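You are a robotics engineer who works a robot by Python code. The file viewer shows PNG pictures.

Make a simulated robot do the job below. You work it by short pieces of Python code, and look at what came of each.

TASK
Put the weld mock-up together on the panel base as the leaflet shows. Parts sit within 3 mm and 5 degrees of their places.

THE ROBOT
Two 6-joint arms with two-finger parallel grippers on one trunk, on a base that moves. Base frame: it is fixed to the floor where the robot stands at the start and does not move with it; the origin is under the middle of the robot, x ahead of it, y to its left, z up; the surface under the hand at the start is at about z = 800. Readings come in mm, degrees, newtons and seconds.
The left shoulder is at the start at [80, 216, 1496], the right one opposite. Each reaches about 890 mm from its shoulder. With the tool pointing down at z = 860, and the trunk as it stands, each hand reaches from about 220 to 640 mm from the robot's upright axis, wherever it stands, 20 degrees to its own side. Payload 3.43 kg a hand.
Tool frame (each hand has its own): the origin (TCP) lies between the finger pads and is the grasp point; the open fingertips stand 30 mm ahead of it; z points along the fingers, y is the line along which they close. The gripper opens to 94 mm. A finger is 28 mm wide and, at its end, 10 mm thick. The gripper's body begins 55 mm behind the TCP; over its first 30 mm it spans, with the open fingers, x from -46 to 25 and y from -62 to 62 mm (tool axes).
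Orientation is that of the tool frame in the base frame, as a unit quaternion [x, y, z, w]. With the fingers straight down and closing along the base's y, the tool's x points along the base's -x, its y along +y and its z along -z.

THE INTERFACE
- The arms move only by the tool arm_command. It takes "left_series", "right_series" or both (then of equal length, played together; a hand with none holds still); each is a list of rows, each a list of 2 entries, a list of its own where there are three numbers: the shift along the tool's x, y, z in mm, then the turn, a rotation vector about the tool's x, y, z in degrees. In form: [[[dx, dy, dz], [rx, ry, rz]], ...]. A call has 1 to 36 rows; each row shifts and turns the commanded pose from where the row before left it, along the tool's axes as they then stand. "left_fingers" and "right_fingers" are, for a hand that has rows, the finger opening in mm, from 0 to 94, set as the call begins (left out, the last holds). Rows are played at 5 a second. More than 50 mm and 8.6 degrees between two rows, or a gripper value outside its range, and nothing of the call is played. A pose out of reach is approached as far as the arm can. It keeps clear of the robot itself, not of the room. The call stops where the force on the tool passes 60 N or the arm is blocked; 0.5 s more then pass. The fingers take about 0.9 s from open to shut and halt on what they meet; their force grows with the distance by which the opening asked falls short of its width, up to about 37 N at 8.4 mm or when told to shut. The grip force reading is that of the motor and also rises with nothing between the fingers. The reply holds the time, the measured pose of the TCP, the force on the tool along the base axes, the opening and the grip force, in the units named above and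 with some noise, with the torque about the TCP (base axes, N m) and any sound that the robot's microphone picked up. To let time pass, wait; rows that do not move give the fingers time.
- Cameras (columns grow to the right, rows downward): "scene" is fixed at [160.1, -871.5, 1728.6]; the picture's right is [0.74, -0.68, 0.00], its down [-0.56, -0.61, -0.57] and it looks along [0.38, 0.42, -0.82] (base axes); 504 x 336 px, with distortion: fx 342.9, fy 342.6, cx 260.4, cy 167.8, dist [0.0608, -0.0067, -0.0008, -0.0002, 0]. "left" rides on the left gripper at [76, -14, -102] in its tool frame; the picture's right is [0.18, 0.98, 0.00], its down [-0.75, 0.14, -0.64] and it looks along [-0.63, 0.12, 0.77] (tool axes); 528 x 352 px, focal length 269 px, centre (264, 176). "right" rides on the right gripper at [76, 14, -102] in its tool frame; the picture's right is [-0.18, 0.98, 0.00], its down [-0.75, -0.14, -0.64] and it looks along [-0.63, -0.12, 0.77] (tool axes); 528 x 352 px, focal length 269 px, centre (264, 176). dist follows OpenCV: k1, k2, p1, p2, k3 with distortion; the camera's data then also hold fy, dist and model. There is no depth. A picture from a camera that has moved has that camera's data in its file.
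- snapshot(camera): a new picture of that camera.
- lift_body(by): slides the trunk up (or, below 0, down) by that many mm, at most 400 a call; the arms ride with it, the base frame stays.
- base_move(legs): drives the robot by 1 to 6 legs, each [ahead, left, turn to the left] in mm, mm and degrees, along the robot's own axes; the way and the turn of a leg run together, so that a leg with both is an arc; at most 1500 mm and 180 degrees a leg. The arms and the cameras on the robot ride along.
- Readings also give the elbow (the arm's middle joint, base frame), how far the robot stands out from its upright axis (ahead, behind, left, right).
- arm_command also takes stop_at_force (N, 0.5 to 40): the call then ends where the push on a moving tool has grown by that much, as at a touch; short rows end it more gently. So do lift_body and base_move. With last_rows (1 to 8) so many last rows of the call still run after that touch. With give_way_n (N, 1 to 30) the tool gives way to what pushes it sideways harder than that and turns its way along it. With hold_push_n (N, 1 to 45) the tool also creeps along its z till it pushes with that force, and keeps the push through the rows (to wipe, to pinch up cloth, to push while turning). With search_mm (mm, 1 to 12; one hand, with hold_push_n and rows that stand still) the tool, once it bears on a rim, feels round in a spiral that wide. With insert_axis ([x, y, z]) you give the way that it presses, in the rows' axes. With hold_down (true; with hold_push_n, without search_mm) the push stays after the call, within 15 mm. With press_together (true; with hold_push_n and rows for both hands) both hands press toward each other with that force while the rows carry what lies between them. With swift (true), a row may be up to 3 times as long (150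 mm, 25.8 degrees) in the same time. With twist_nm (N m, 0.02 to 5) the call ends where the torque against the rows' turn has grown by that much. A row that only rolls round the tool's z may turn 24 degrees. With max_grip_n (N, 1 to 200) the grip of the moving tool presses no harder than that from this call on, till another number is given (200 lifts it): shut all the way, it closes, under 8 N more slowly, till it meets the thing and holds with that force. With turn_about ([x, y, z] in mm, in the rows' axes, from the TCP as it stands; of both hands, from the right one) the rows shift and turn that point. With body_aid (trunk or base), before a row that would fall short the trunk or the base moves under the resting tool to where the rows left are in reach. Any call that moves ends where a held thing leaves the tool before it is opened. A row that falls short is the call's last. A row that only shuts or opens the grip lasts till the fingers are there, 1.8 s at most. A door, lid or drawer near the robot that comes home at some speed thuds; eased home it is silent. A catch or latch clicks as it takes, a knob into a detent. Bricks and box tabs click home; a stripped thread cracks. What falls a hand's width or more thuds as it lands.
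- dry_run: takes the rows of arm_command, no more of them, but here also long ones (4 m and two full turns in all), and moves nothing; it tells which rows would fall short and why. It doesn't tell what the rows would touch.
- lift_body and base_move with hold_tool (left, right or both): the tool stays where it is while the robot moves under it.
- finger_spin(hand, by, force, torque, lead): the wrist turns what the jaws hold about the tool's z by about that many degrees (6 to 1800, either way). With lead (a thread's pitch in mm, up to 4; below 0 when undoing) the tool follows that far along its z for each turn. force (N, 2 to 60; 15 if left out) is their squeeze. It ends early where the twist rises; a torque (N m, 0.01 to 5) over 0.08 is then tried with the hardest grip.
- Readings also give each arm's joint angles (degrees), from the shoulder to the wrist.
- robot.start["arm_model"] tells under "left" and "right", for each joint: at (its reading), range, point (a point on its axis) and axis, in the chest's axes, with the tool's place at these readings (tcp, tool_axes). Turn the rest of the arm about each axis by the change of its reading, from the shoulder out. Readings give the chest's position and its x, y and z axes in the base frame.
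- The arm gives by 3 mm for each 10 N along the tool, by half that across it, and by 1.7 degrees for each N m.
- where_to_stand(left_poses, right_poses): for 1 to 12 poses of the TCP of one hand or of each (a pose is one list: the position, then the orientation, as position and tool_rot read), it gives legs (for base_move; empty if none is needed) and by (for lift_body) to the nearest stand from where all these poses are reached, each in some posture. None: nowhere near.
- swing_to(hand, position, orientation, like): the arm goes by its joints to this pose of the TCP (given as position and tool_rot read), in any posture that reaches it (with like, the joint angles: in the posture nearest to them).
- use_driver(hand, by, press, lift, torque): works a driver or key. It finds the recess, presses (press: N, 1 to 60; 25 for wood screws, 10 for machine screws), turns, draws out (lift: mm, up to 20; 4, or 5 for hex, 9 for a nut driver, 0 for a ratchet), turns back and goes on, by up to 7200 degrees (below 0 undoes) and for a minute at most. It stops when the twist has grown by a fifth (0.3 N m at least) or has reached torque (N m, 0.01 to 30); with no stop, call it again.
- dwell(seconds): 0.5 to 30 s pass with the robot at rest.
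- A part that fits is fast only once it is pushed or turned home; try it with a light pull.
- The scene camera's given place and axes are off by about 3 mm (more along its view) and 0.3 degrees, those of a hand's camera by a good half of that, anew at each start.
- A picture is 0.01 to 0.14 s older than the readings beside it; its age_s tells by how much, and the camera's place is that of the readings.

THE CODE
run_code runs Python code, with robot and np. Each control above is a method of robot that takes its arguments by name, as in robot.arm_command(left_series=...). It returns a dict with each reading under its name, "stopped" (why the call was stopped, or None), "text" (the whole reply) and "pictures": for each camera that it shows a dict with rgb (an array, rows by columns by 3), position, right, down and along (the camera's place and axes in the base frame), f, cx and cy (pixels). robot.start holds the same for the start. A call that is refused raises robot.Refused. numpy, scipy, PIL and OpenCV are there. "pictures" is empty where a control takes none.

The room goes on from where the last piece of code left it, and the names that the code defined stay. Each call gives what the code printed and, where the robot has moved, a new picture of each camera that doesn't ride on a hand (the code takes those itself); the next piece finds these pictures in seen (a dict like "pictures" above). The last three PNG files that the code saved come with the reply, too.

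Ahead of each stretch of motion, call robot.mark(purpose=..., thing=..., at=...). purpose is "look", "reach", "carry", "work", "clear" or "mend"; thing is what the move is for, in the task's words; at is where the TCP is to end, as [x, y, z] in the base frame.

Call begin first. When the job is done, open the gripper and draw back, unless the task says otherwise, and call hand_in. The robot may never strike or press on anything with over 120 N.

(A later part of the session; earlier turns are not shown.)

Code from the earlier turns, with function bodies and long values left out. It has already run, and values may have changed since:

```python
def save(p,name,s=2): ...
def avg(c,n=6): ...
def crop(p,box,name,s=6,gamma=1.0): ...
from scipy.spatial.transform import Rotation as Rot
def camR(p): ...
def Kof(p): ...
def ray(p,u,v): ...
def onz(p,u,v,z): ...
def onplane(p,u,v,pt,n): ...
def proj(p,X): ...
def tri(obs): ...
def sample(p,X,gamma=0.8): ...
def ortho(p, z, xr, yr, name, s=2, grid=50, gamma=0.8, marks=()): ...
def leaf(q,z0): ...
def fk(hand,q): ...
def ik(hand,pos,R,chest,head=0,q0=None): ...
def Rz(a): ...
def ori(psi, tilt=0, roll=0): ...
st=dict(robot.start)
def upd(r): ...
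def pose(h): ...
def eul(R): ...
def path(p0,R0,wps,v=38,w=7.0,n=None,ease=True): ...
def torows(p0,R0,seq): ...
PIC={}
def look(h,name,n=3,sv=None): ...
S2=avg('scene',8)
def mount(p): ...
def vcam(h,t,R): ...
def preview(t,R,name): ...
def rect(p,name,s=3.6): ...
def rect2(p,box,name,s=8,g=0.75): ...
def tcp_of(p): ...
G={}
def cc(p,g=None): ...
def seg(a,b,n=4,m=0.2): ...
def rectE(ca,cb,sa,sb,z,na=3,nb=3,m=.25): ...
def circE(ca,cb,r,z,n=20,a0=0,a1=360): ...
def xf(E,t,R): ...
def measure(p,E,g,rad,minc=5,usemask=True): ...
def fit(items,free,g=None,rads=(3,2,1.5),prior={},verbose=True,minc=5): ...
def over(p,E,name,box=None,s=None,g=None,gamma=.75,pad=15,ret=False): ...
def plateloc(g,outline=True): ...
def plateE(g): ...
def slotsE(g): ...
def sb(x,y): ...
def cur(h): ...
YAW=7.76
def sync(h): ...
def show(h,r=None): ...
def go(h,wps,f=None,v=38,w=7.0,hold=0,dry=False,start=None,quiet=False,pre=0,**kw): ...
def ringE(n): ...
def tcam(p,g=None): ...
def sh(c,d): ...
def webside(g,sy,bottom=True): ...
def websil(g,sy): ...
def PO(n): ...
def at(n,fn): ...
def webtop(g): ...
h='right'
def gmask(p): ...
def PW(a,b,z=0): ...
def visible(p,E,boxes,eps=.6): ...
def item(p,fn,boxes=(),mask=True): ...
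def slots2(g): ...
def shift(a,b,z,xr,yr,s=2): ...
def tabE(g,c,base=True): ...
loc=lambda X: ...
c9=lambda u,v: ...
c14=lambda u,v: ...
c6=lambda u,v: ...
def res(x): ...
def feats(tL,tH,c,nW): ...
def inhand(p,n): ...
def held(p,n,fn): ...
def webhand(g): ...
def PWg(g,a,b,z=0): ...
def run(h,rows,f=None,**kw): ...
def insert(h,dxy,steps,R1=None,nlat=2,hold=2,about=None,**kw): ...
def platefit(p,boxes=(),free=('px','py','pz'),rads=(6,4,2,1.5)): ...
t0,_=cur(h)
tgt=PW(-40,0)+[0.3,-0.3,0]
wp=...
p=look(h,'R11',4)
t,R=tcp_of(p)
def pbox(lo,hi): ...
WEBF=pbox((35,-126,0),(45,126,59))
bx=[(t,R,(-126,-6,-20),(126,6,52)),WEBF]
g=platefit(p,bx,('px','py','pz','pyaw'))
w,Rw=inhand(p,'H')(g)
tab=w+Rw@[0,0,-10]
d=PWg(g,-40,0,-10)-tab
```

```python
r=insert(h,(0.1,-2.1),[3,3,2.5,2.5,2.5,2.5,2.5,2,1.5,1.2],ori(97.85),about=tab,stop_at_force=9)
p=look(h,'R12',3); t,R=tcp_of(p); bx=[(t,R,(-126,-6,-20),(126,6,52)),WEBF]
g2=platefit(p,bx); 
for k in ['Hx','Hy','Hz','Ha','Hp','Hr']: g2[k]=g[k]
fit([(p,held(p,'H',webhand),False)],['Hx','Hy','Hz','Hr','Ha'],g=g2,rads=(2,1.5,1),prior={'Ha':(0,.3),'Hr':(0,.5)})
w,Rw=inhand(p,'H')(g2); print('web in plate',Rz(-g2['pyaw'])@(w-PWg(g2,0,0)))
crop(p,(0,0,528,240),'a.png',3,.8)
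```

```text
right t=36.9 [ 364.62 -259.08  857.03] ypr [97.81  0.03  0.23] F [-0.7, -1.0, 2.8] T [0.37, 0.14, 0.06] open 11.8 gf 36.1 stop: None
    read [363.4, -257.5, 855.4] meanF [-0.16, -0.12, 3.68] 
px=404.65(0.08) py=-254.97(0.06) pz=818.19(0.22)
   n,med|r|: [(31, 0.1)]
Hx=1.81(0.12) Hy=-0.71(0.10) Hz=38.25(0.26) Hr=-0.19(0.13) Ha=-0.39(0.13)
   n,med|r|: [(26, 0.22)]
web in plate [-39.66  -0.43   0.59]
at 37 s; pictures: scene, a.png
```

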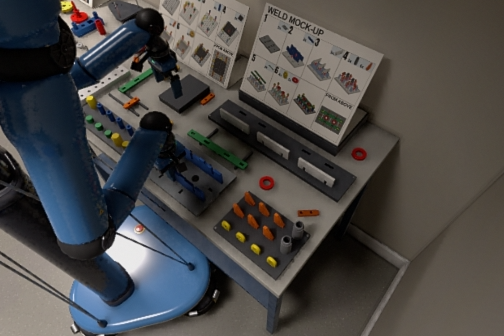

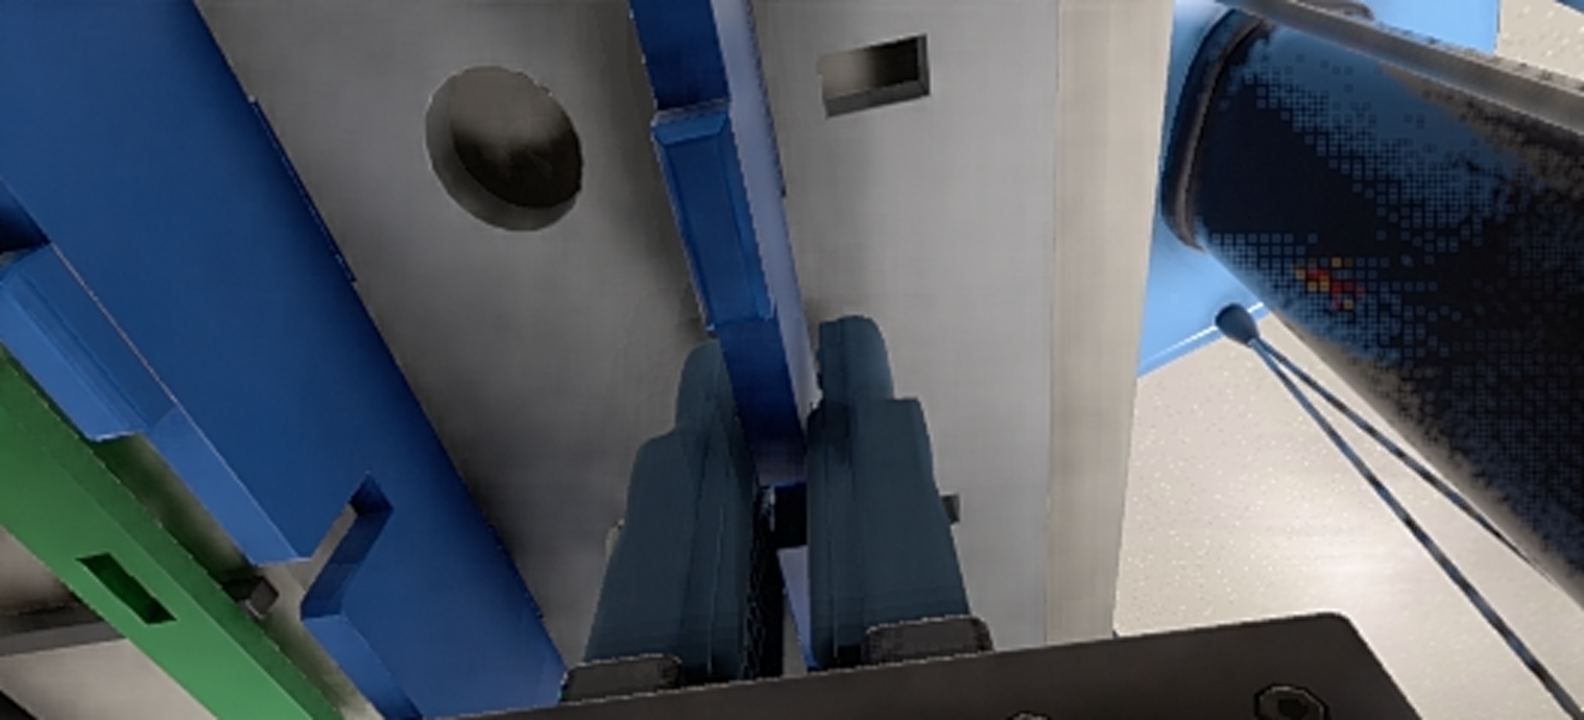

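```python
r10=cc(PIC['R10']); q=lambda x,y:(150+x/4,y/4)
crop(PIC['R10'],(330,0,480,240),'a.png',4,.8)
for z in(856,859,862):
    print(z,'rib1 right end (R10)',onz(r10,*q(975,233),z),' rib3 left end (R5)',onz(cc(PIC['R5']),1071/3,402/3,z),onz(cc(PIC['R5']),1104/3,396/3,z),'(R6)',onz(cc(PIC['R6']),*q(920,775),z),onz(cc(PIC['R6']),*q(980,768),z))
print('rib1 bottom',[onz(r10,*q(857,127),z) for z in(819,820,821)],onz(r10,*q(922,113),820))
G.update(bL=130.,bT=8.,bH=50.)
def ribside(g,sy=1):
    L,T,H=g['bL']/2,g['bT']/2,g['bH']
    return np.vstack([seg((-L,-sy*T,H),(L,-sy*T,H),10,.05),seg((L,sy*T,12),(L,sy*T,H),4,.2),seg((-L,-sy*T,12),(-L,-sy*T,H),4,.2),seg((-L,sy*T,10),(L,sy*T,10),10,.05)])
for n,(x,y) in dict(b1=(646.6,-211),b2=(671.6,-380.5),b3=(696.3,-549.5)).items(): G.update({n+'x':x,n+'y':y,n+'z':810.,n+'a':97.8})
over(S2,np.vstack([at(n,ribside)(G) for n in('b1','b2','b3')]),'b.png')
```

```text
856 rib1 right end (R10) [ 660.32 -275.13  856.  ]  rib3 left end (R5) [ 688.71 -481.62  856.  ] [ 681.12 -482.95  856.  ] (R6) [ 687.43 -481.95  856.  ] [ 679.63 -482.9   856.  ]
859 rib1 right end (R10) [ 661.65 -276.07  859.  ]  rib3 left end (R5) [ 689.82 -483.49  859.  ] [ 682.36 -484.8   859.  ] (R6) [ 689.08 -484.92  859.  ] [ 681.5  -485.84  859.  ]
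862 rib1 right end (R10) [ 662.99 -277.01  862.  ]  rib3 left end (R5) [ 690.92 -485.35  862.  ] [ 683.6  -486.64  862.  ] (R6) [ 690.73 -487.88  862.  ] [ 683.38 -488.78  862.  ]
rib1 bottom [array([ 661.17, -276.51,  819.  ]), array([ 661.49, -276.74,  820.  ]), array([ 661.82, -276.96,  821.  ])] [ 654.09 -277.88  820.  ]
b.png (204, 94, 349, 201) 9
at 37 s; pictures: a.png, b.png
```

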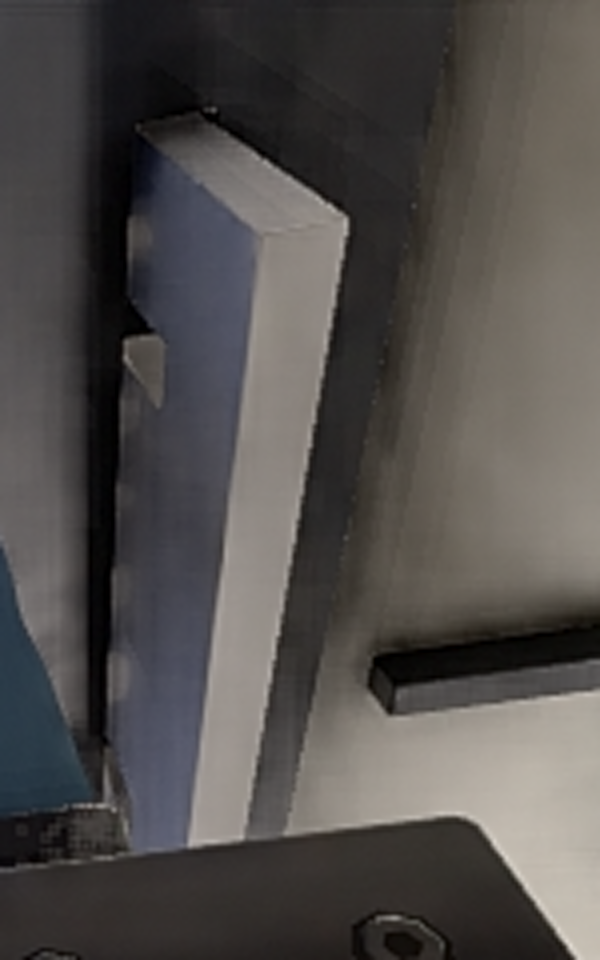

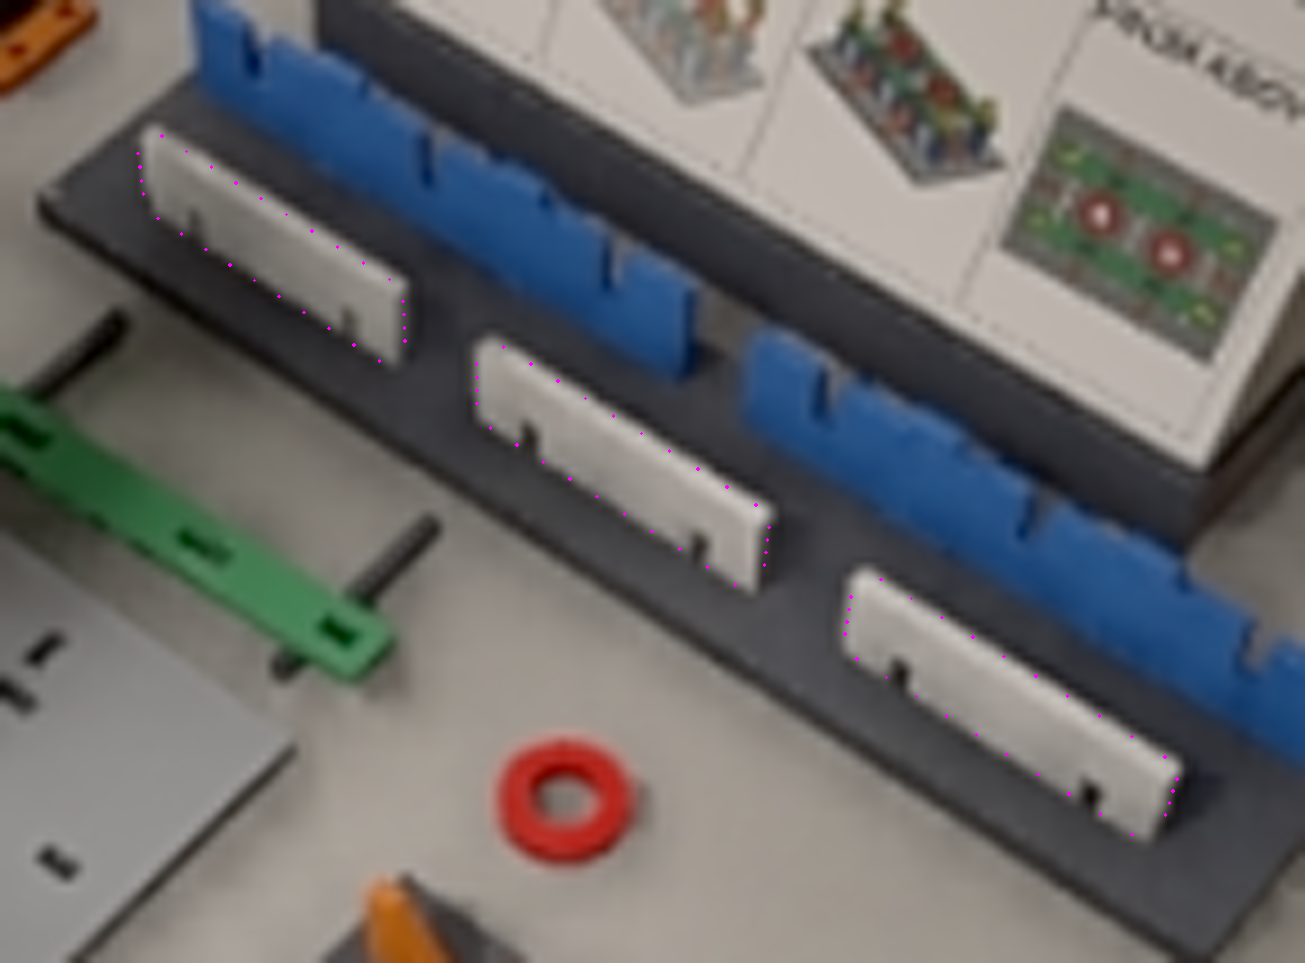

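```python
def cur(h):
    p=robot.snapshot(camera=h)['pictures'][h]; p['hand']=h; t,R=tcp_of(p); t2,R2=pose(h)
    return (t+t2)/2,R
U=Rz(YAW)[:,0]; V=Rz(YAW)[:,1]; UP=np.array([0,0,1.])
G.update(px=403.9,py=-253.2,pyaw=7.8)
RIB=[np.array([648.9,-212.6,863.]),np.array([671.7,-381.,863.]),np.array([694.4,-549.3,863.])]
t0,_=cur(h)
robot.mark(purpose='clear',thing='second blue web',at=[float(t0[0]),float(t0[1]),915])
r=go(h,[(t0+[0,0,56],None,25)],f=28,pre=2)
g0=RIB[0]-9*V
robot.mark(purpose='reach',thing='first white rib',at=[float(x) for x in g0])
r=go(h,[((430,-250,918),ori(97.8)),(g0+[-25,-3,50],None),(g0+[0,0,35],None,25),(g0,None,20)],hold=2)
def ribhand(g,bottom=True):
    L,T,H=g['bL']/2,g['bT']/2,g['bH']
    E=[seg((-L,T,H),(-16,T,H),8,.06),seg((-L,-T,H),(-12,-T,H),8,.06),seg((-L,-T,H),(-L,T,H),5,.2),seg((-L,T,15),(-L,T,H),3,.2),seg((-L,-T,15),(-L,-T,H),3,.2)]
    if bottom: E+=[seg((-L,T,0),(-46,T,0),4,.15),seg((-33,T,0),(0,T,0),5,.1),seg((-L,-T,0),(-L,T,0),3,.3)]
    return np.vstack(E)
p=look(h,'R13',3)
G['Hx'],G['Hy'],G['Hz'],G['Ha'],G['Hp'],G['Hr']=-9.,0.,53.,0.,0.,0.
over(p,held(p,'H',ribhand)(G),'a.png',box=(150,0,400,240),s=4)
```

```text
right t=39.2 [ 364.64 -258.59  911.63] ypr [97.71  0.02  0.19] F [-0.6, -0.7, -0.7] T [-0.04, 0.0, -0.05] open 28.1 gf 0.1 stop: None
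right t=42.0 [ 653.24 -223.06  862.77] ypr [97.83 -0.23 -0.09] F [0.3, 0.7, 1.3] T [0.01, 0.01, 0.0] open 28.1 gf 0.0 stop: None
a.png (150, 0, 400, 240) 4
at 42 s; pictures: scene, a.png
```

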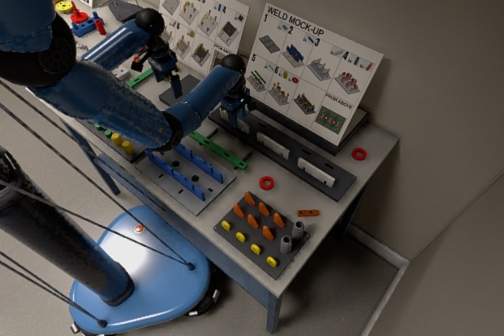

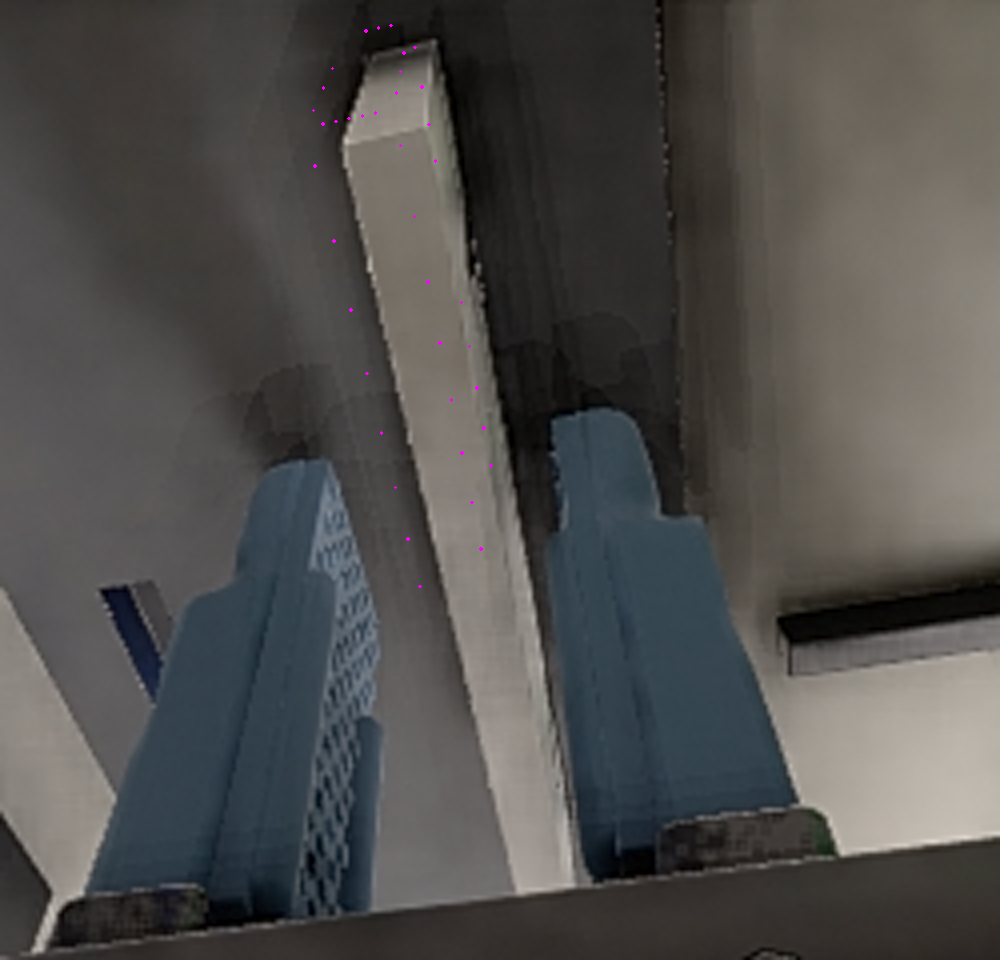

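```python
HK=['Hx','Hy','Hz','Ha','Hp','Hr']
def setH(g,*v): g.update(zip(HK,map(float,v))); return g
ribtop=lambda g:ribhand(g,False)[:21]
g=setH(dict(G),-10.5,3,53,0,0,0)
fit([(p,held(p,'H',ribtop))],['Hx','Hy','Ha'],g=g,rads=(4,2,1.5))
fit([(p,held(p,'H',ribtop))],['Hx','Hy','Ha','Hz'],g=dict(g),rads=(1.5,))
over(p,held(p,'H',ribhand)(g),'a.png',box=(150,0,400,240),s=4)
t0,R0_=cur(h); print(t0)
r=go(h,[(t0+R0_@[0,g['Hy'],0],ori(97.8))],f=0,hold=4)
p=look(h,'R14',3); crop(p,(150,0,400,240),'b.png',4,.8)
```

```text
Hx=-11.02(0.05) Hy=2.94(0.14) Ha=0.34(0.18)
   n,med|r|: [(20, 0.18)]
Hx=-11.54(0.28) Hy=2.54(0.21) Ha=0.20(0.17) Hz=55.65(1.39)
   n,med|r|: [(20, 0.15)]
a.png (150, 0, 400, 240) 4
[ 652.97 -222.33  862.44]
right t=43.1 [ 649.1  -224.15  863.06] ypr [97.85 -0.38 -0.  ] F [-0.3, 0.3, -0.6] T [0.0, 0.02, 0.01] open 6.6 gf 36.7 stop: None
at 43 s; pictures: scene, a.png, b.png
```

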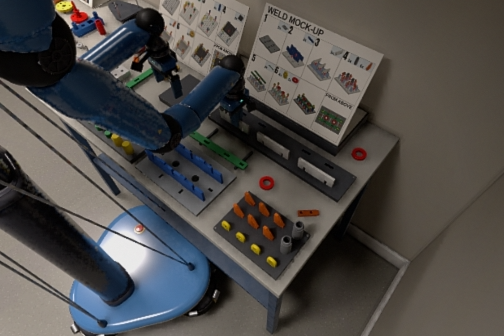

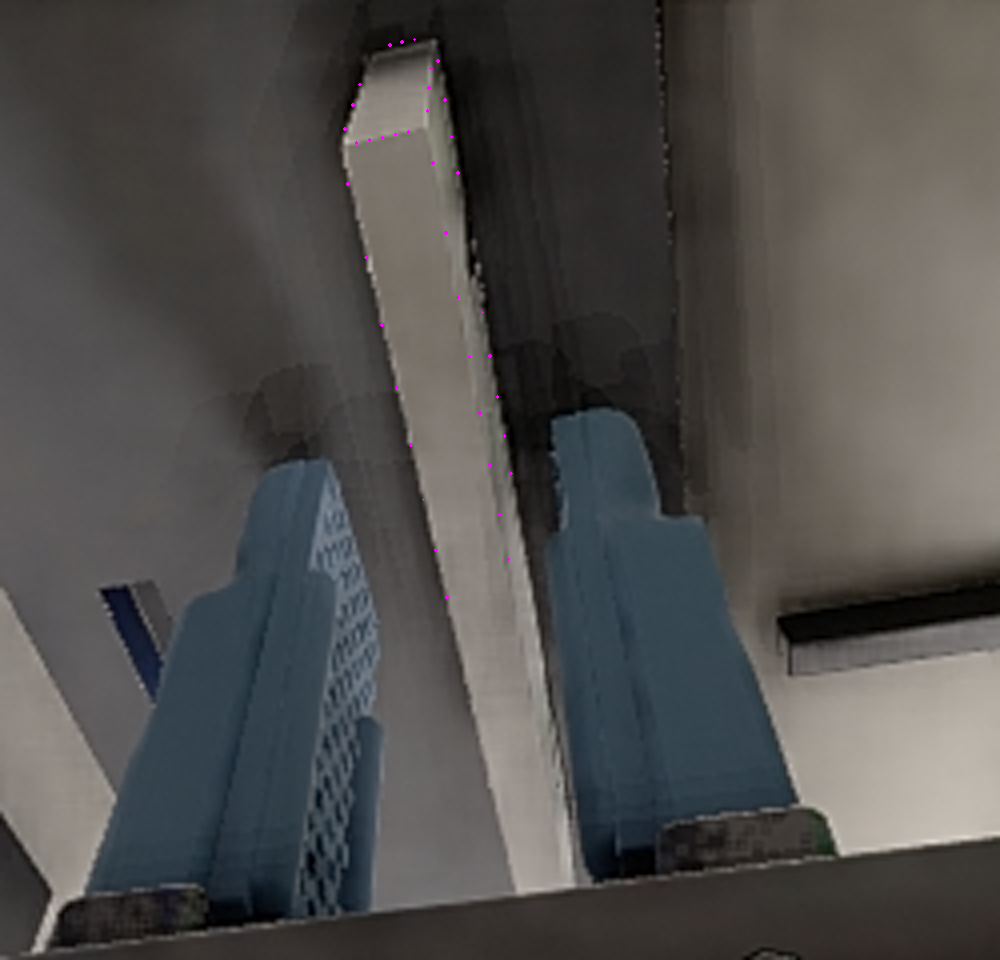

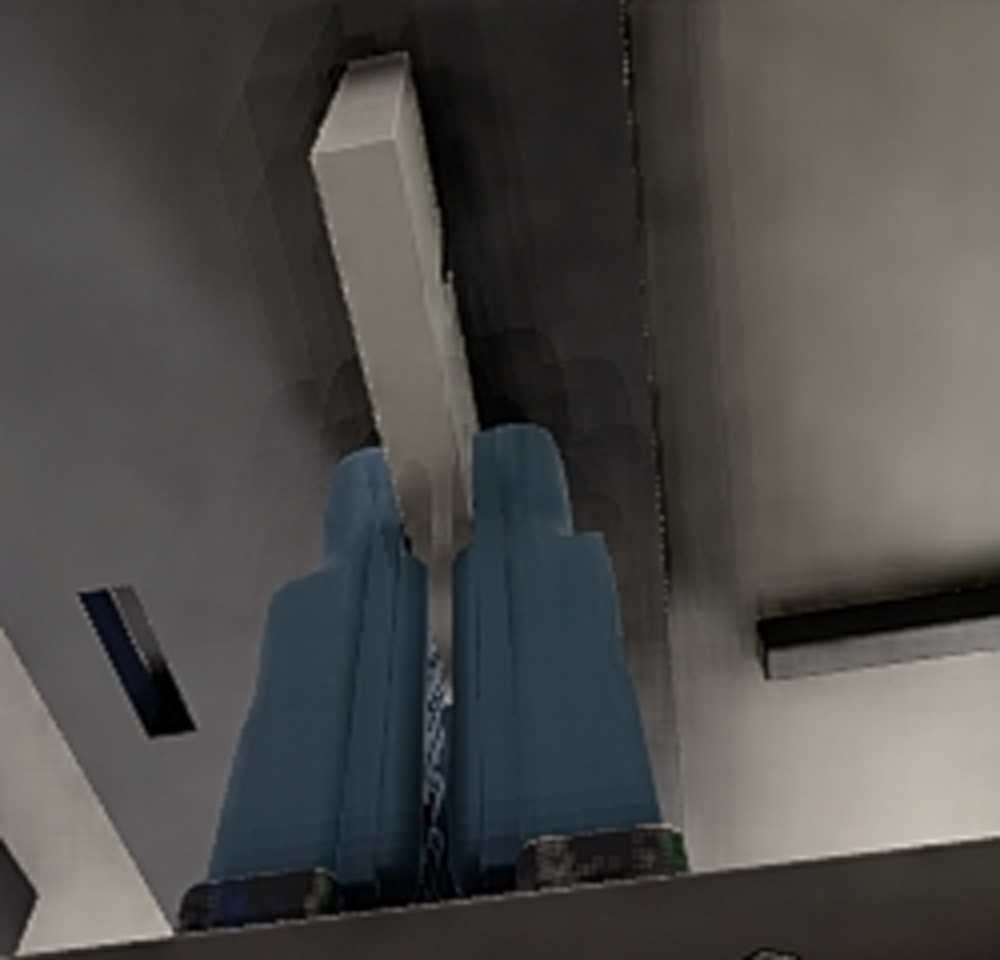

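```python
g=setH(dict(G),-12,0,53,0,0,0); fit([(p,held(p,'H',ribtop))],['Hx','Hy','Ha'],g=g,rads=(3,2,1.5)); HX=g['Hx']
def carry_rib(b,HX):
    t0,_=cur(h); tgt=PW(HX,b); tgt[2]=927
    robot.mark(purpose='carry',thing='white rib',at=[float(tgt[0]),float(tgt[1]),871])
    mid=t0+[0,0,62]; 
    return go(h,[(t0+[0,0,18],None,12),(mid,None,28),(mid*.8+tgt*.2+[0,0,15],ori(80)),(mid*.1+tgt*.9+[0,0,14],ori(14)),(tgt,ori(7.8),20)],hold=2,w=8)
r=carry_rib(90,HX)
p=look(h,'R15',4,'a.png')
```

```text
Hx=-11.29(0.05) Hy=-0.39(0.38) Ha=-0.07(0.42)
   n,med|r|: [(14, 0.17)]
right t=47.0 [ 379.31 -163.88  928.14] ypr [7.6  0.01 0.47] F [-0.1, -0.5, 0.3] T [0.01, -0.04, 0.01] open 6.6 gf 37.3 stop: None
at 47 s; pictures: scene, a.png
```

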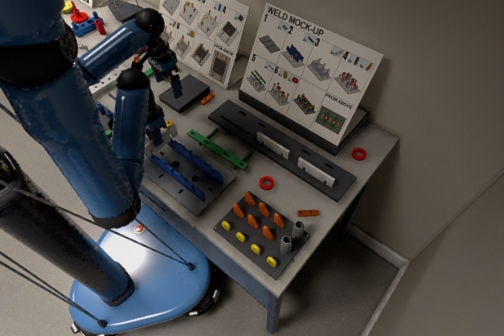

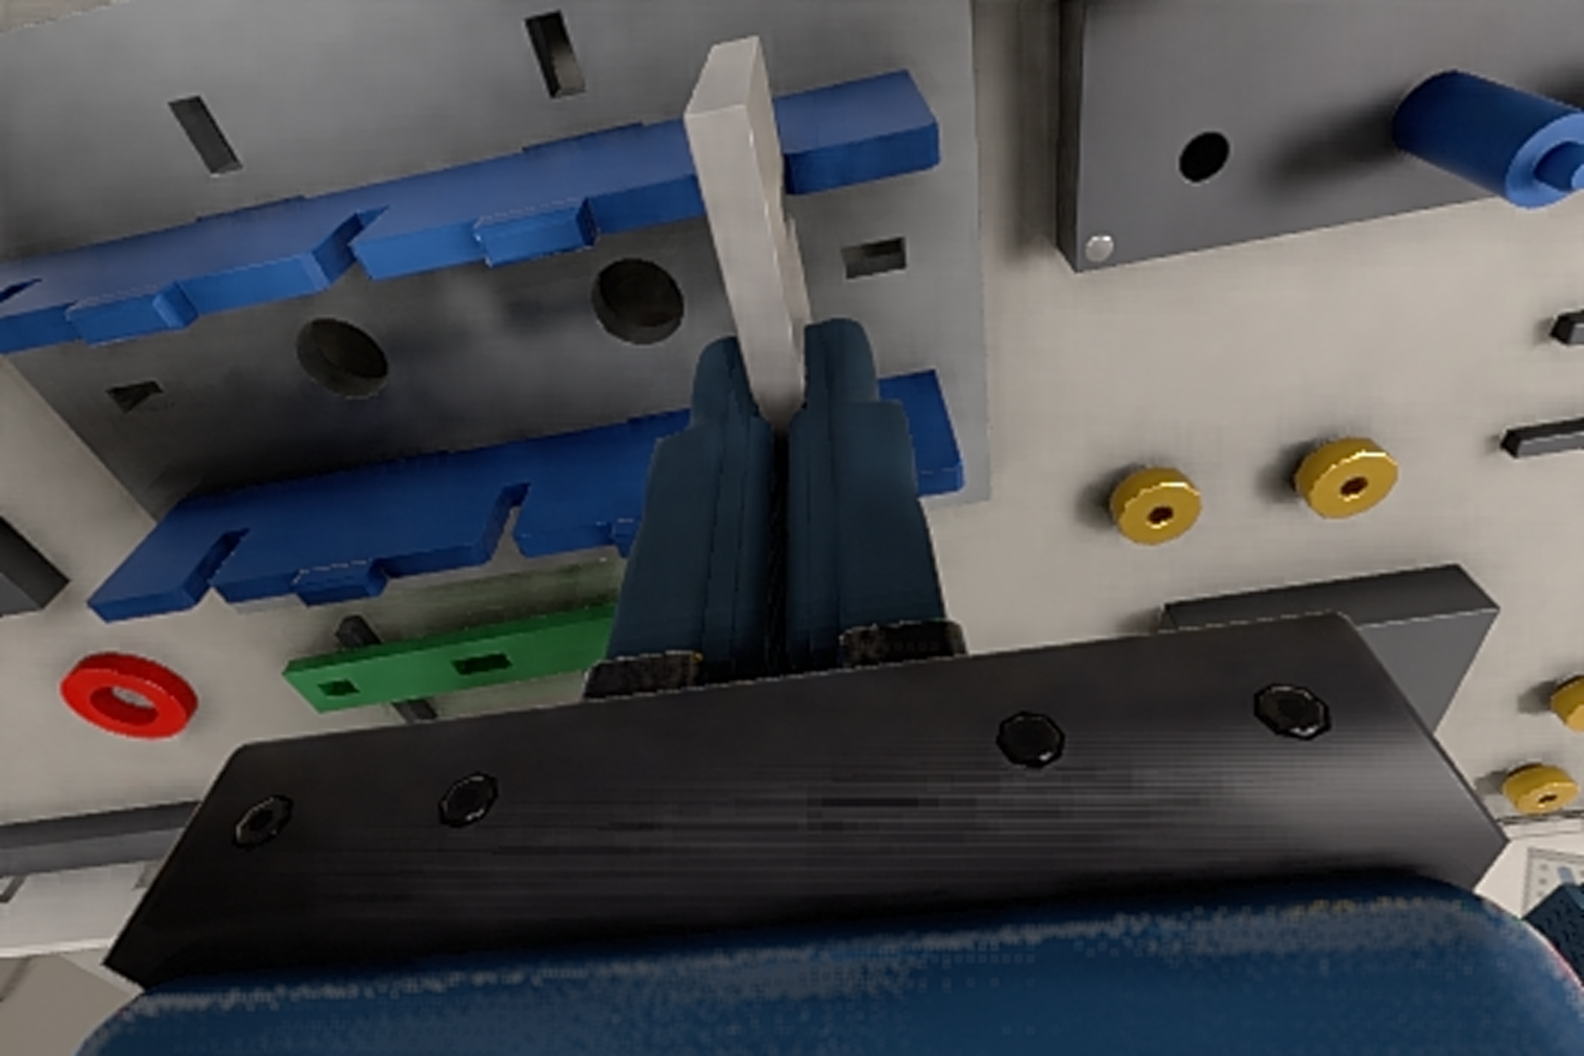

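```python
def inplate(fn): return lambda g: xf(fn(g),PWg(g,0,0),Rz(g['pyaw']))
def webtopE(g,n,a0):
    H,T=g['wH'],g['wT']/2; a=a0+g.get(n+'a',0); db=g.get(n+'b',0); E=[]
    for s in(1,-1):
        for x0,x1 in((8,30),(60,82),(98,123)):
            for y in(T,-T): E.append(seg((a+y,db+s*x0,H),(a+y,db+s*x1,H),4,.05))
        E.append(seg((a-T,db+s*125,H),(a+T,db+s*125,H),3,.3))
        E.append(seg((a-T,db+s*125,8),(a-T,db+s*125,H-4),4,.1))
    return np.vstack(E)
G.update(WNa=0.,WNb=0.,WFa=0.,WFb=0.)
WEBF=pbox((36,-125,0),(44,125,50)); WEBN=pbox((-44,-125,0),(-36,125,50))
def ribmeasure(p,b,HX,extra=()):
    t,R=tcp_of(p); hb=(t,R,(HX-66,-5,2),(HX+66,5,54))
    bx=[hb,pbox((35,-126,0),(45,126,59)),pbox((-45,-126,0),(-35,126,59))]+list(extra)
    g=platefit(p,bx,('px','py','pz','pyaw'),rads=(5,3,2,1.5))
    its=[item(p,inplate(lambda g:webtopE(g,'WN',-40)),[hb]+list(extra)),item(p,inplate(lambda g:webtopE(g,'WF',40)),[hb]+list(extra))]
    fit(its,['WNa','WNb','WFa','WFb'],g=g,rads=(2,1.5),prior={k:(0,1.) for k in['WNa','WNb','WFa','WFb']})
    setH(g,HX,-.2,53.5,0,0,0)
    fit([(p,held(p,'H',ribhand))],['Hx','Hy','Ha','Hp','Hr','Hz'],g=g,rads=(2,1.5),prior={'Ha':(0,.2),'Hr':(0,.4),'Hp':(0,.6),'Hz':(53.5,.8)})
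    w,Rw=inhand(p,'H')(g); ref=w+Rw@[0,0,20]; d=PWg(g,0,b,20)-ref
    print('delta',d,'in plate',Rz(-g['pyaw'])@d,'ypr',Rot.from_matrix(Rw).as_euler('ZYX',degrees=True))
    over(p,np.vstack([held(p,'H',ribhand)(g),item(p,slotsE,bx)[1](g)]+[i[1](g) for i in its]),'a.png',box=(0,0,528,240),s=3,g=g)
    return g,d,ref,Rw
g,d,ref,Rw=ribmeasure(p,90,HX)
over(p,held(p,'H',ribhand)(g),'b.png',box=(210,0,300,150),s=7,g=g)
```

```text
px=403.43(0.07) py=-252.21(0.08) pz=817.60(0.17) pyaw=7.86(0.04)
   n,med|r|: [(85, 0.1)]
WNa=0.21(0.04) WNb=-0.39(0.08) WFa=0.39(0.08) WFb=0.04(0.12)
   n,med|r|: [(42, 0.1), (40, 0.2)]
Hx=-11.98(0.13) Hy=-0.29(0.15) Ha=0.06(0.14) Hp=-0.51(0.11) Hr=0.10(0.11) Hz=53.94(0.81)
   n,med|r|: [(31, 0.1)]
delta [  0.1   -0.69 -56.6 ] in plate [  0.   -0.7 -56.6] ypr [ 7.65 -0.51  0.57]
a.png (0, 0, 528, 240) 3
b.png (210, 0, 300, 150) 7
at 47 s; pictures: a.png, b.png
```

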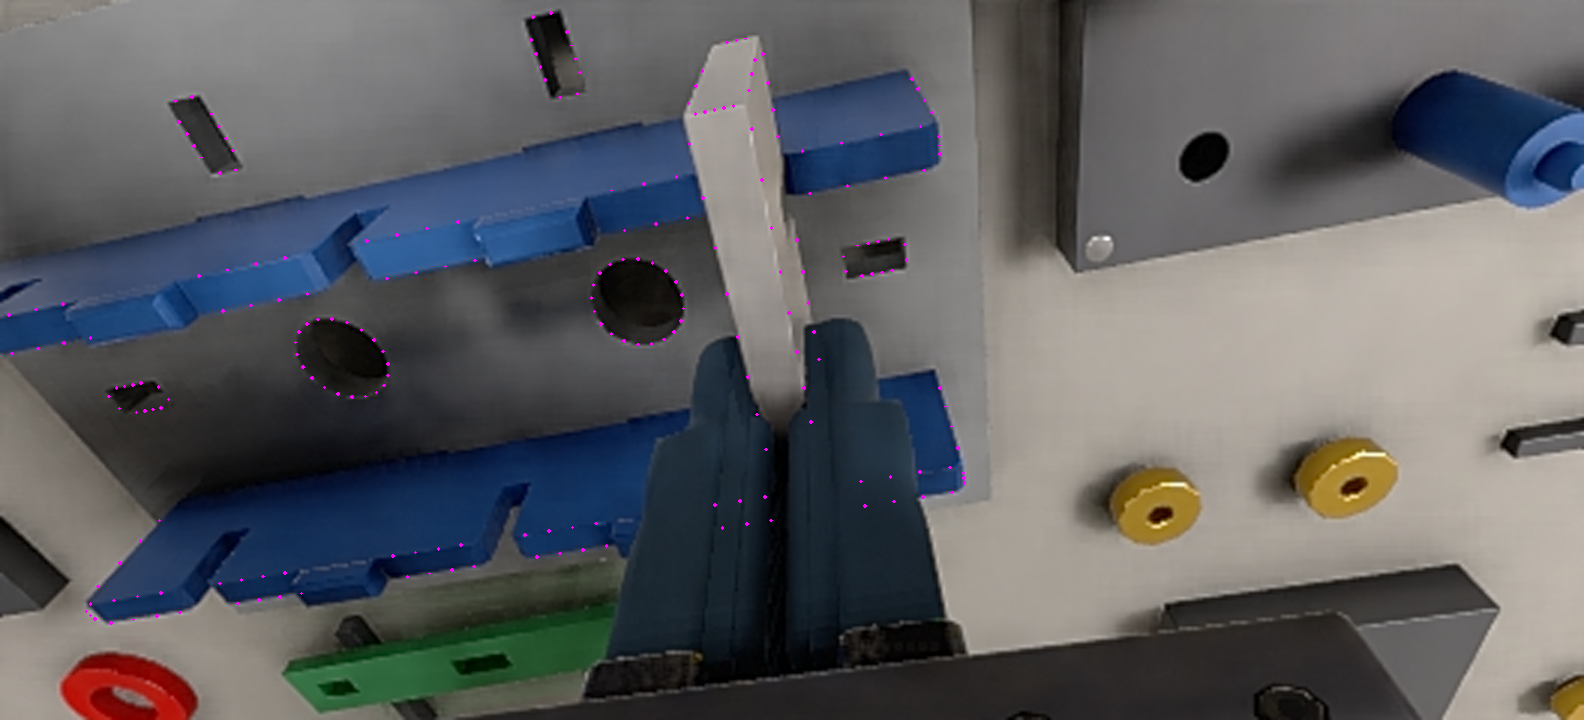

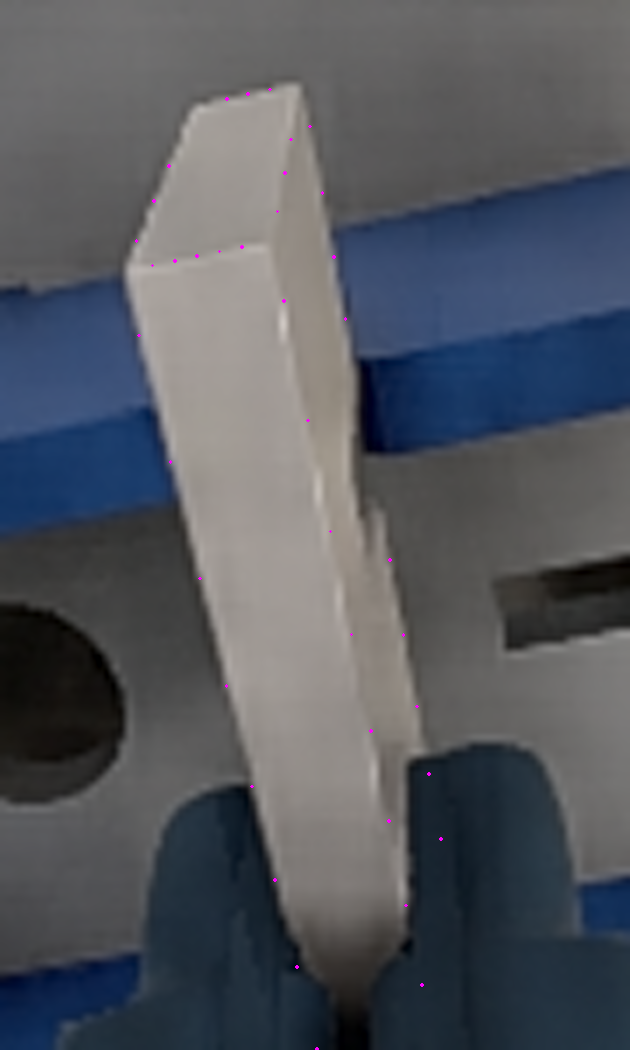

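```python
def steps(total,fast=4.5,slow=2.2,nslow=4,first=(3,3)):
    s=list(first); tail=[slow]*nslow+[1.2]; rem=total-sum(s)-sum(tail)
    if rem<=0: k=total/(sum(s)+sum(tail)); return [x*k for x in s+tail]
    n=int(np.ceil(rem/fast)); return s+[rem/n]*n+tail
def level(p,Rw,g,yaw=0): return Rz(g['pyaw']+yaw)@Rw.T@tcp_of(p)[1]
r=insert(h,d[:2]+0.2*U-0.1*V,steps(-d[2]+1.3,nslow=2),level(p,Rw,g),about=ref,stop_at_force=8)
p=look(h,'R16',3)
```

```text
Traceback (most recent call last):
  File "code45", line 7, in <module>
    r=insert(h,d[:2]+0.2*U-0.1*V,steps(-d[2]+1.3,nslow=2),level(p,Rw,g),about=ref,stop_at_force=8)
               ~~~~~^~~~~~
ValueError: operands could not be broadcast together with shapes (2,) (3,)
at 47 s; pictures: none, as the robot has not moved
```

```python
r=insert(h,d+0.2*U-0.1*V,steps(-d[2]+1.3,nslow=2),level(p,Rw,g),about=ref,stop_at_force=8)
p=look(h,'R16',3); crop(p,(0,0,528,240),'a.png',3,.8)
```

```text
right t=50.8 [ 380.38 -164.47  871.58] ypr [ 7.67 -0.34  0.09] F [-0.7, -0.8, 5.1] T [-0.01, -0.03, 0.01] open 6.6 gf 36.6 stop: None
    read [380.1, -166.3, 873.3] meanF [-0.82, -0.58, 5.45]
at 51 s; pictures: scene, a.png
```

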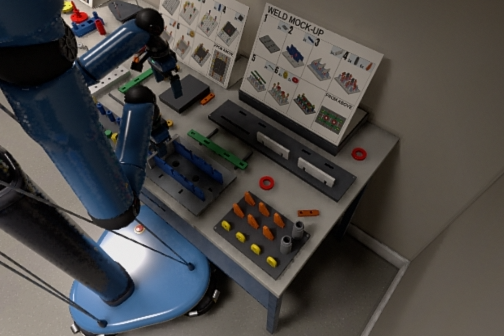

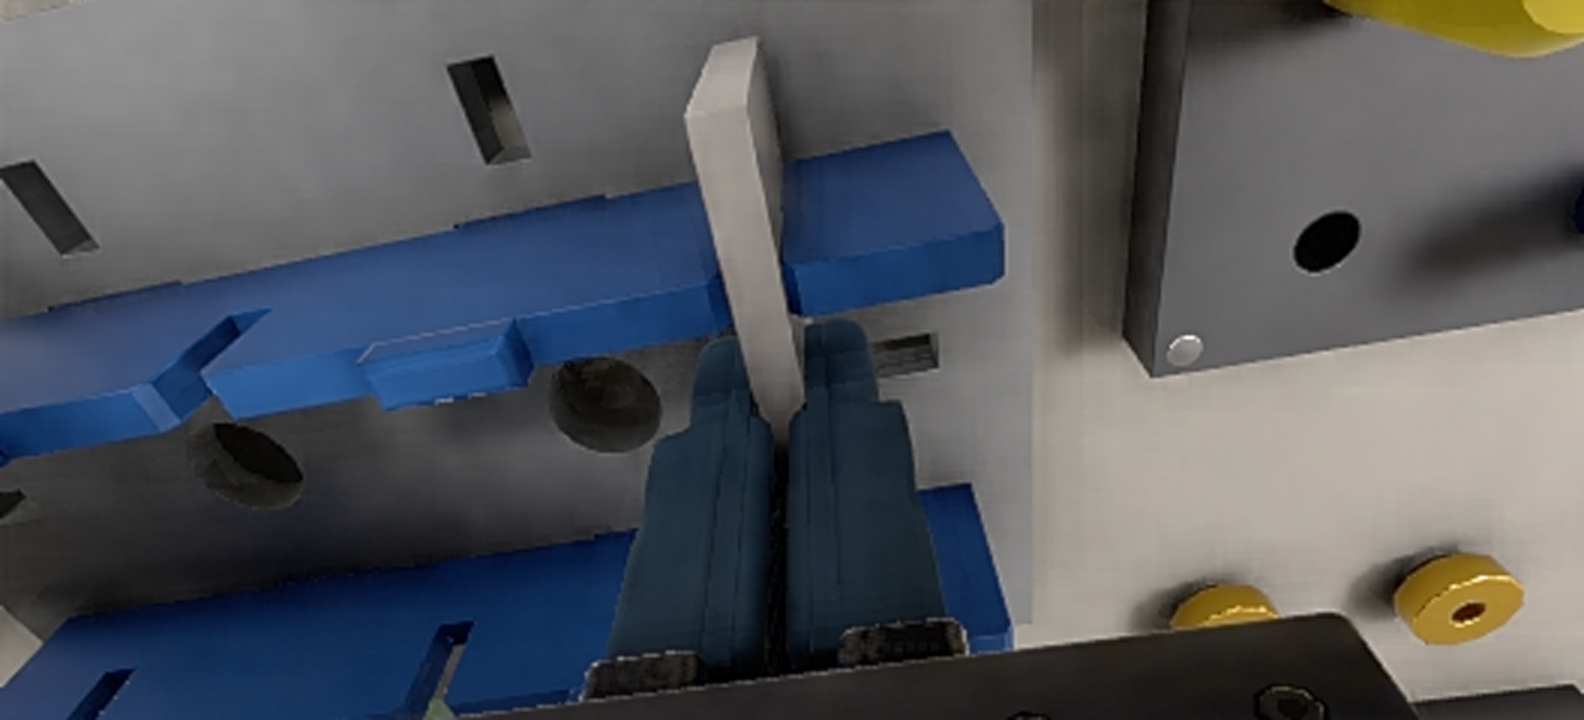

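```python
def clear(thing,f,dz,pre=2,v=25):
    t0,_=cur(h); robot.mark(purpose='clear',thing=thing,at=[float(t0[0]),float(t0[1]),float(t0[2]+dz)])
    return go(h,[(t0+[0,0,dz],None,v)],f=f,pre=pre)
def fetch_rib(i,name):
    t0,_=cur(h); g0=RIB[i]-10*V
    robot.mark(purpose='reach',thing='white rib',at=[float(x) for x in g0])
    a=t0*.85+g0*.15; a[2]=925; b=t0*.08+g0*.92; b[2]=915
    go(h,[(a,ori(20)),(b,ori(93)),(g0+[0,0,32],ori(97.8),25),(g0,None,20)],hold=2,w=8)
    p=look(h,name,3)
    best=None
    for hy in(-3,0,3):
        g=setH(dict(G),-10.5,hy,53,0,0,0); fit([(p,held(p,'H',ribtop))],['Hx','Hy','Ha'],g=g,rads=(5,3,2,1.5),verbose=False,prior={'Ha':(0,.4)})
        ok,pt,nr=measure(p,held(p,'H',ribtop)(g),g,1.5); sc=(np.abs(((proj(cc(p),held(p,'H',ribtop)(g)[:,:3])-pt)*nr).sum(1))[ok]<.5).sum()
        print(sc,[round(g[k],2) for k in HK])
        if best is None or sc>best[0]: best=(sc,g)
    g=best[1]; over(p,held(p,'H',ribhand)(g),'a.png',box=(150,0,400,240),s=3)
    return g
clear('first white rib',28,42)
g=fetch_rib(1,'R17')
```

```text
right t=53.2 [ 379.15 -164.22  912.12] ypr [ 7.64 -0.67 -0.16] F [-0.7, 0.2, -0.4] T [-0.04, 0.0, 0.03] open 28.1 gf 0.0 stop: None
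right t=56.9 [ 674.28 -391.66  862.94] ypr [97.94  0.25 -0.21] F [0.2, -0.8, -0.5] T [0.0, 0.01, -0.03] open 28.1 gf 0.1 stop: None
5 [-9.58, -3.23, 53.0, 0.04, 0.0, 0.0]
19 [-11.57, 1.56, 53.0, -0.1, 0.0, 0.0]
19 [-11.56, 1.56, 53.0, -0.11, 0.0, 0.0]
a.png (150, 0, 400, 240) 3
at 57 s; pictures: scene, a.png
```

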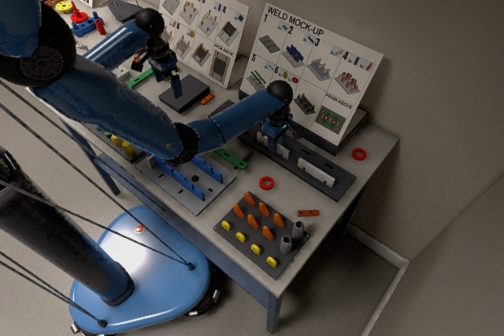

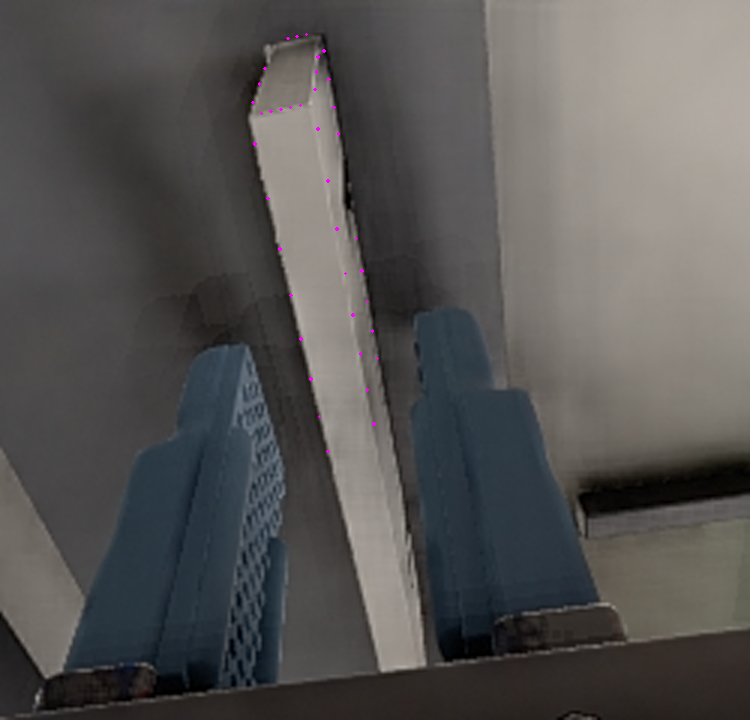

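```python
def shut(g,psi=97.8,dx=0,**kw):
    t0,R0_=cur(h); return go(h,[(t0+R0_@[dx,(g['Hy']+.2)*.85,0],ori(psi))],f=0,hold=4,**kw)
shut(g); HX=g['Hx']
assert 5<st['right_opening']<9
r=carry_rib(0,HX)
p=look(h,'R18',4)
RB=[pbox((-65,b-4.5,0),(65,b+4.5,50)) for b in(90,0,-90)]
g,d,ref,Rw=ribmeasure(p,0,HX,RB[:1])
```

```text
right t=58.0 [ 672.57 -391.35  863.7 ] ypr [97.91 -0.07  0.26] F [-1.4, -0.1, 0.1] T [0.0, 0.05, 0.02] open 7.1 gf 37.4 stop: None
right t=61.9 [ 391.98 -253.53  924.78] ypr [ 7.82  0.05 -0.23] F [0.1, -0.2, -0.1] T [-0.01, 0.05, 0.02] open 7.1 gf 36.9 stop: None
px=403.37(0.09) py=-253.40(0.06) pz=816.89(0.25) pyaw=7.85(0.04)
   n,med|r|: [(67, 0.11)]
WNa=0.15(0.04) WNb=-0.19(0.15) WFa=0.39(0.08) WFb=0.33(0.16)
   n,med|r|: [(56, 0.25), (39, 0.21)]
Hx=-11.93(0.18) Hy=-0.21(0.15) Ha=0.05(0.14) Hp=-0.41(0.14) Hr=0.22(0.13) Hz=54.91(1.25)
   n,med|r|: [(31, 0.1)]
delta [ -0.38  -1.06 -52.98] in plate [ -0.52  -0.99 -52.98] ypr [ 7.87 -0.46 -0.01]
a.png (0, 0, 528, 240) 3
at 62 s; pictures: scene, a.png
```

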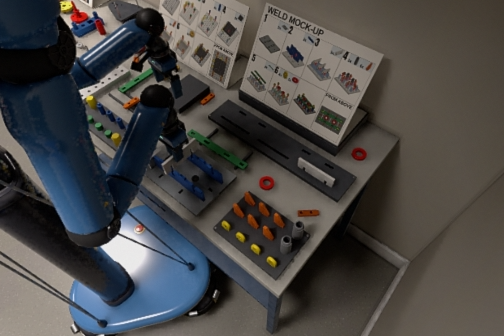

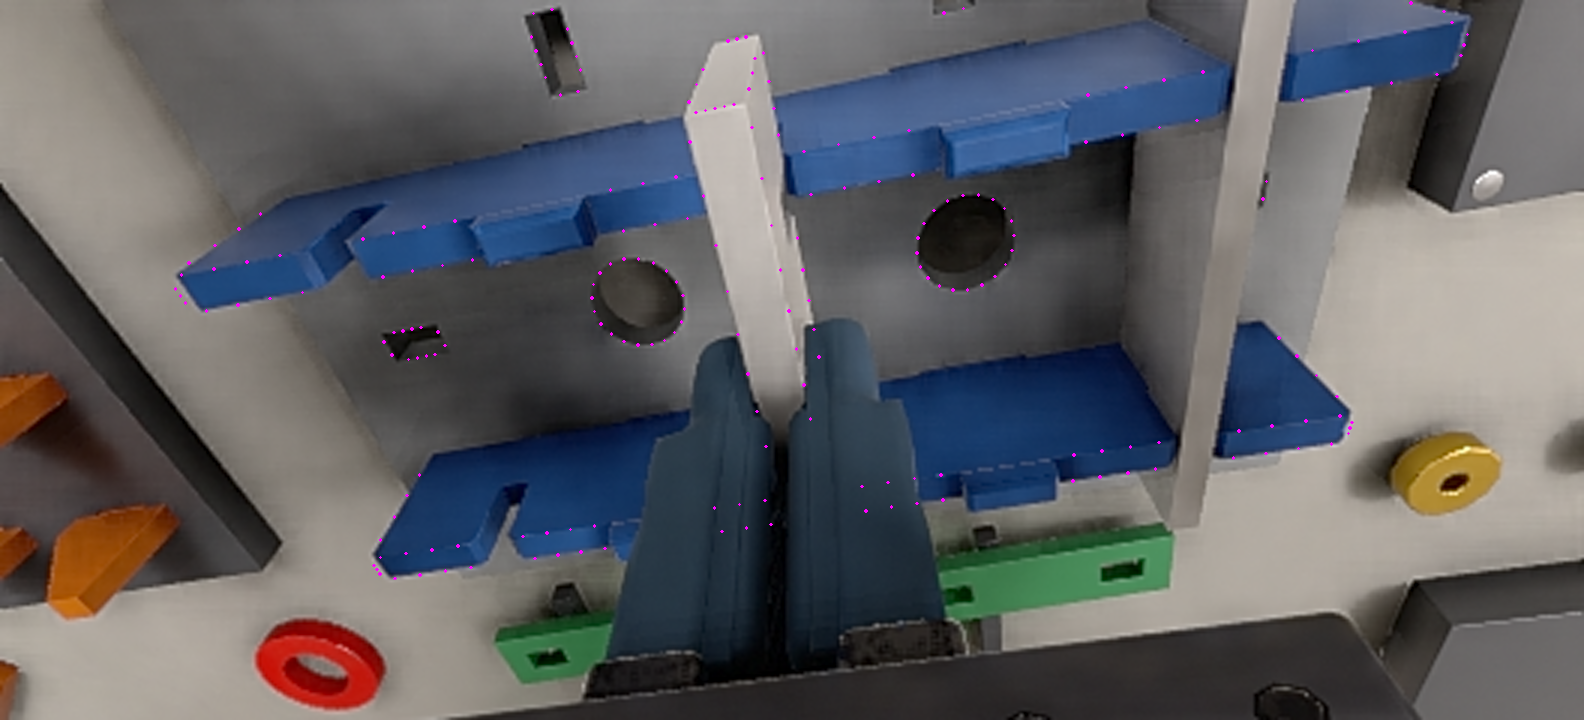

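```python
r=insert(h,d+0.25*U,steps(-d[2]+2,nslow=2,first=(1.5,3)),level(p,Rw,g),about=ref,stop_at_force=8)
p=look(h,'R19',3); crop(p,(0,0,528,240),'a.png',3,.8)
```

```text
right t=65.5 [ 394.2  -255.04  872.87] ypr [ 7.51 -0.07 -0.04] F [-1.1, 0.7, 4.4] T [0.0, -0.07, 0.01] open 7.1 gf 36.9 stop: None
    read [392.1, -253.8, 872.4] meanF [-1.42, 0.15, 4.23]
at 66 s; pictures: scene, a.png
```

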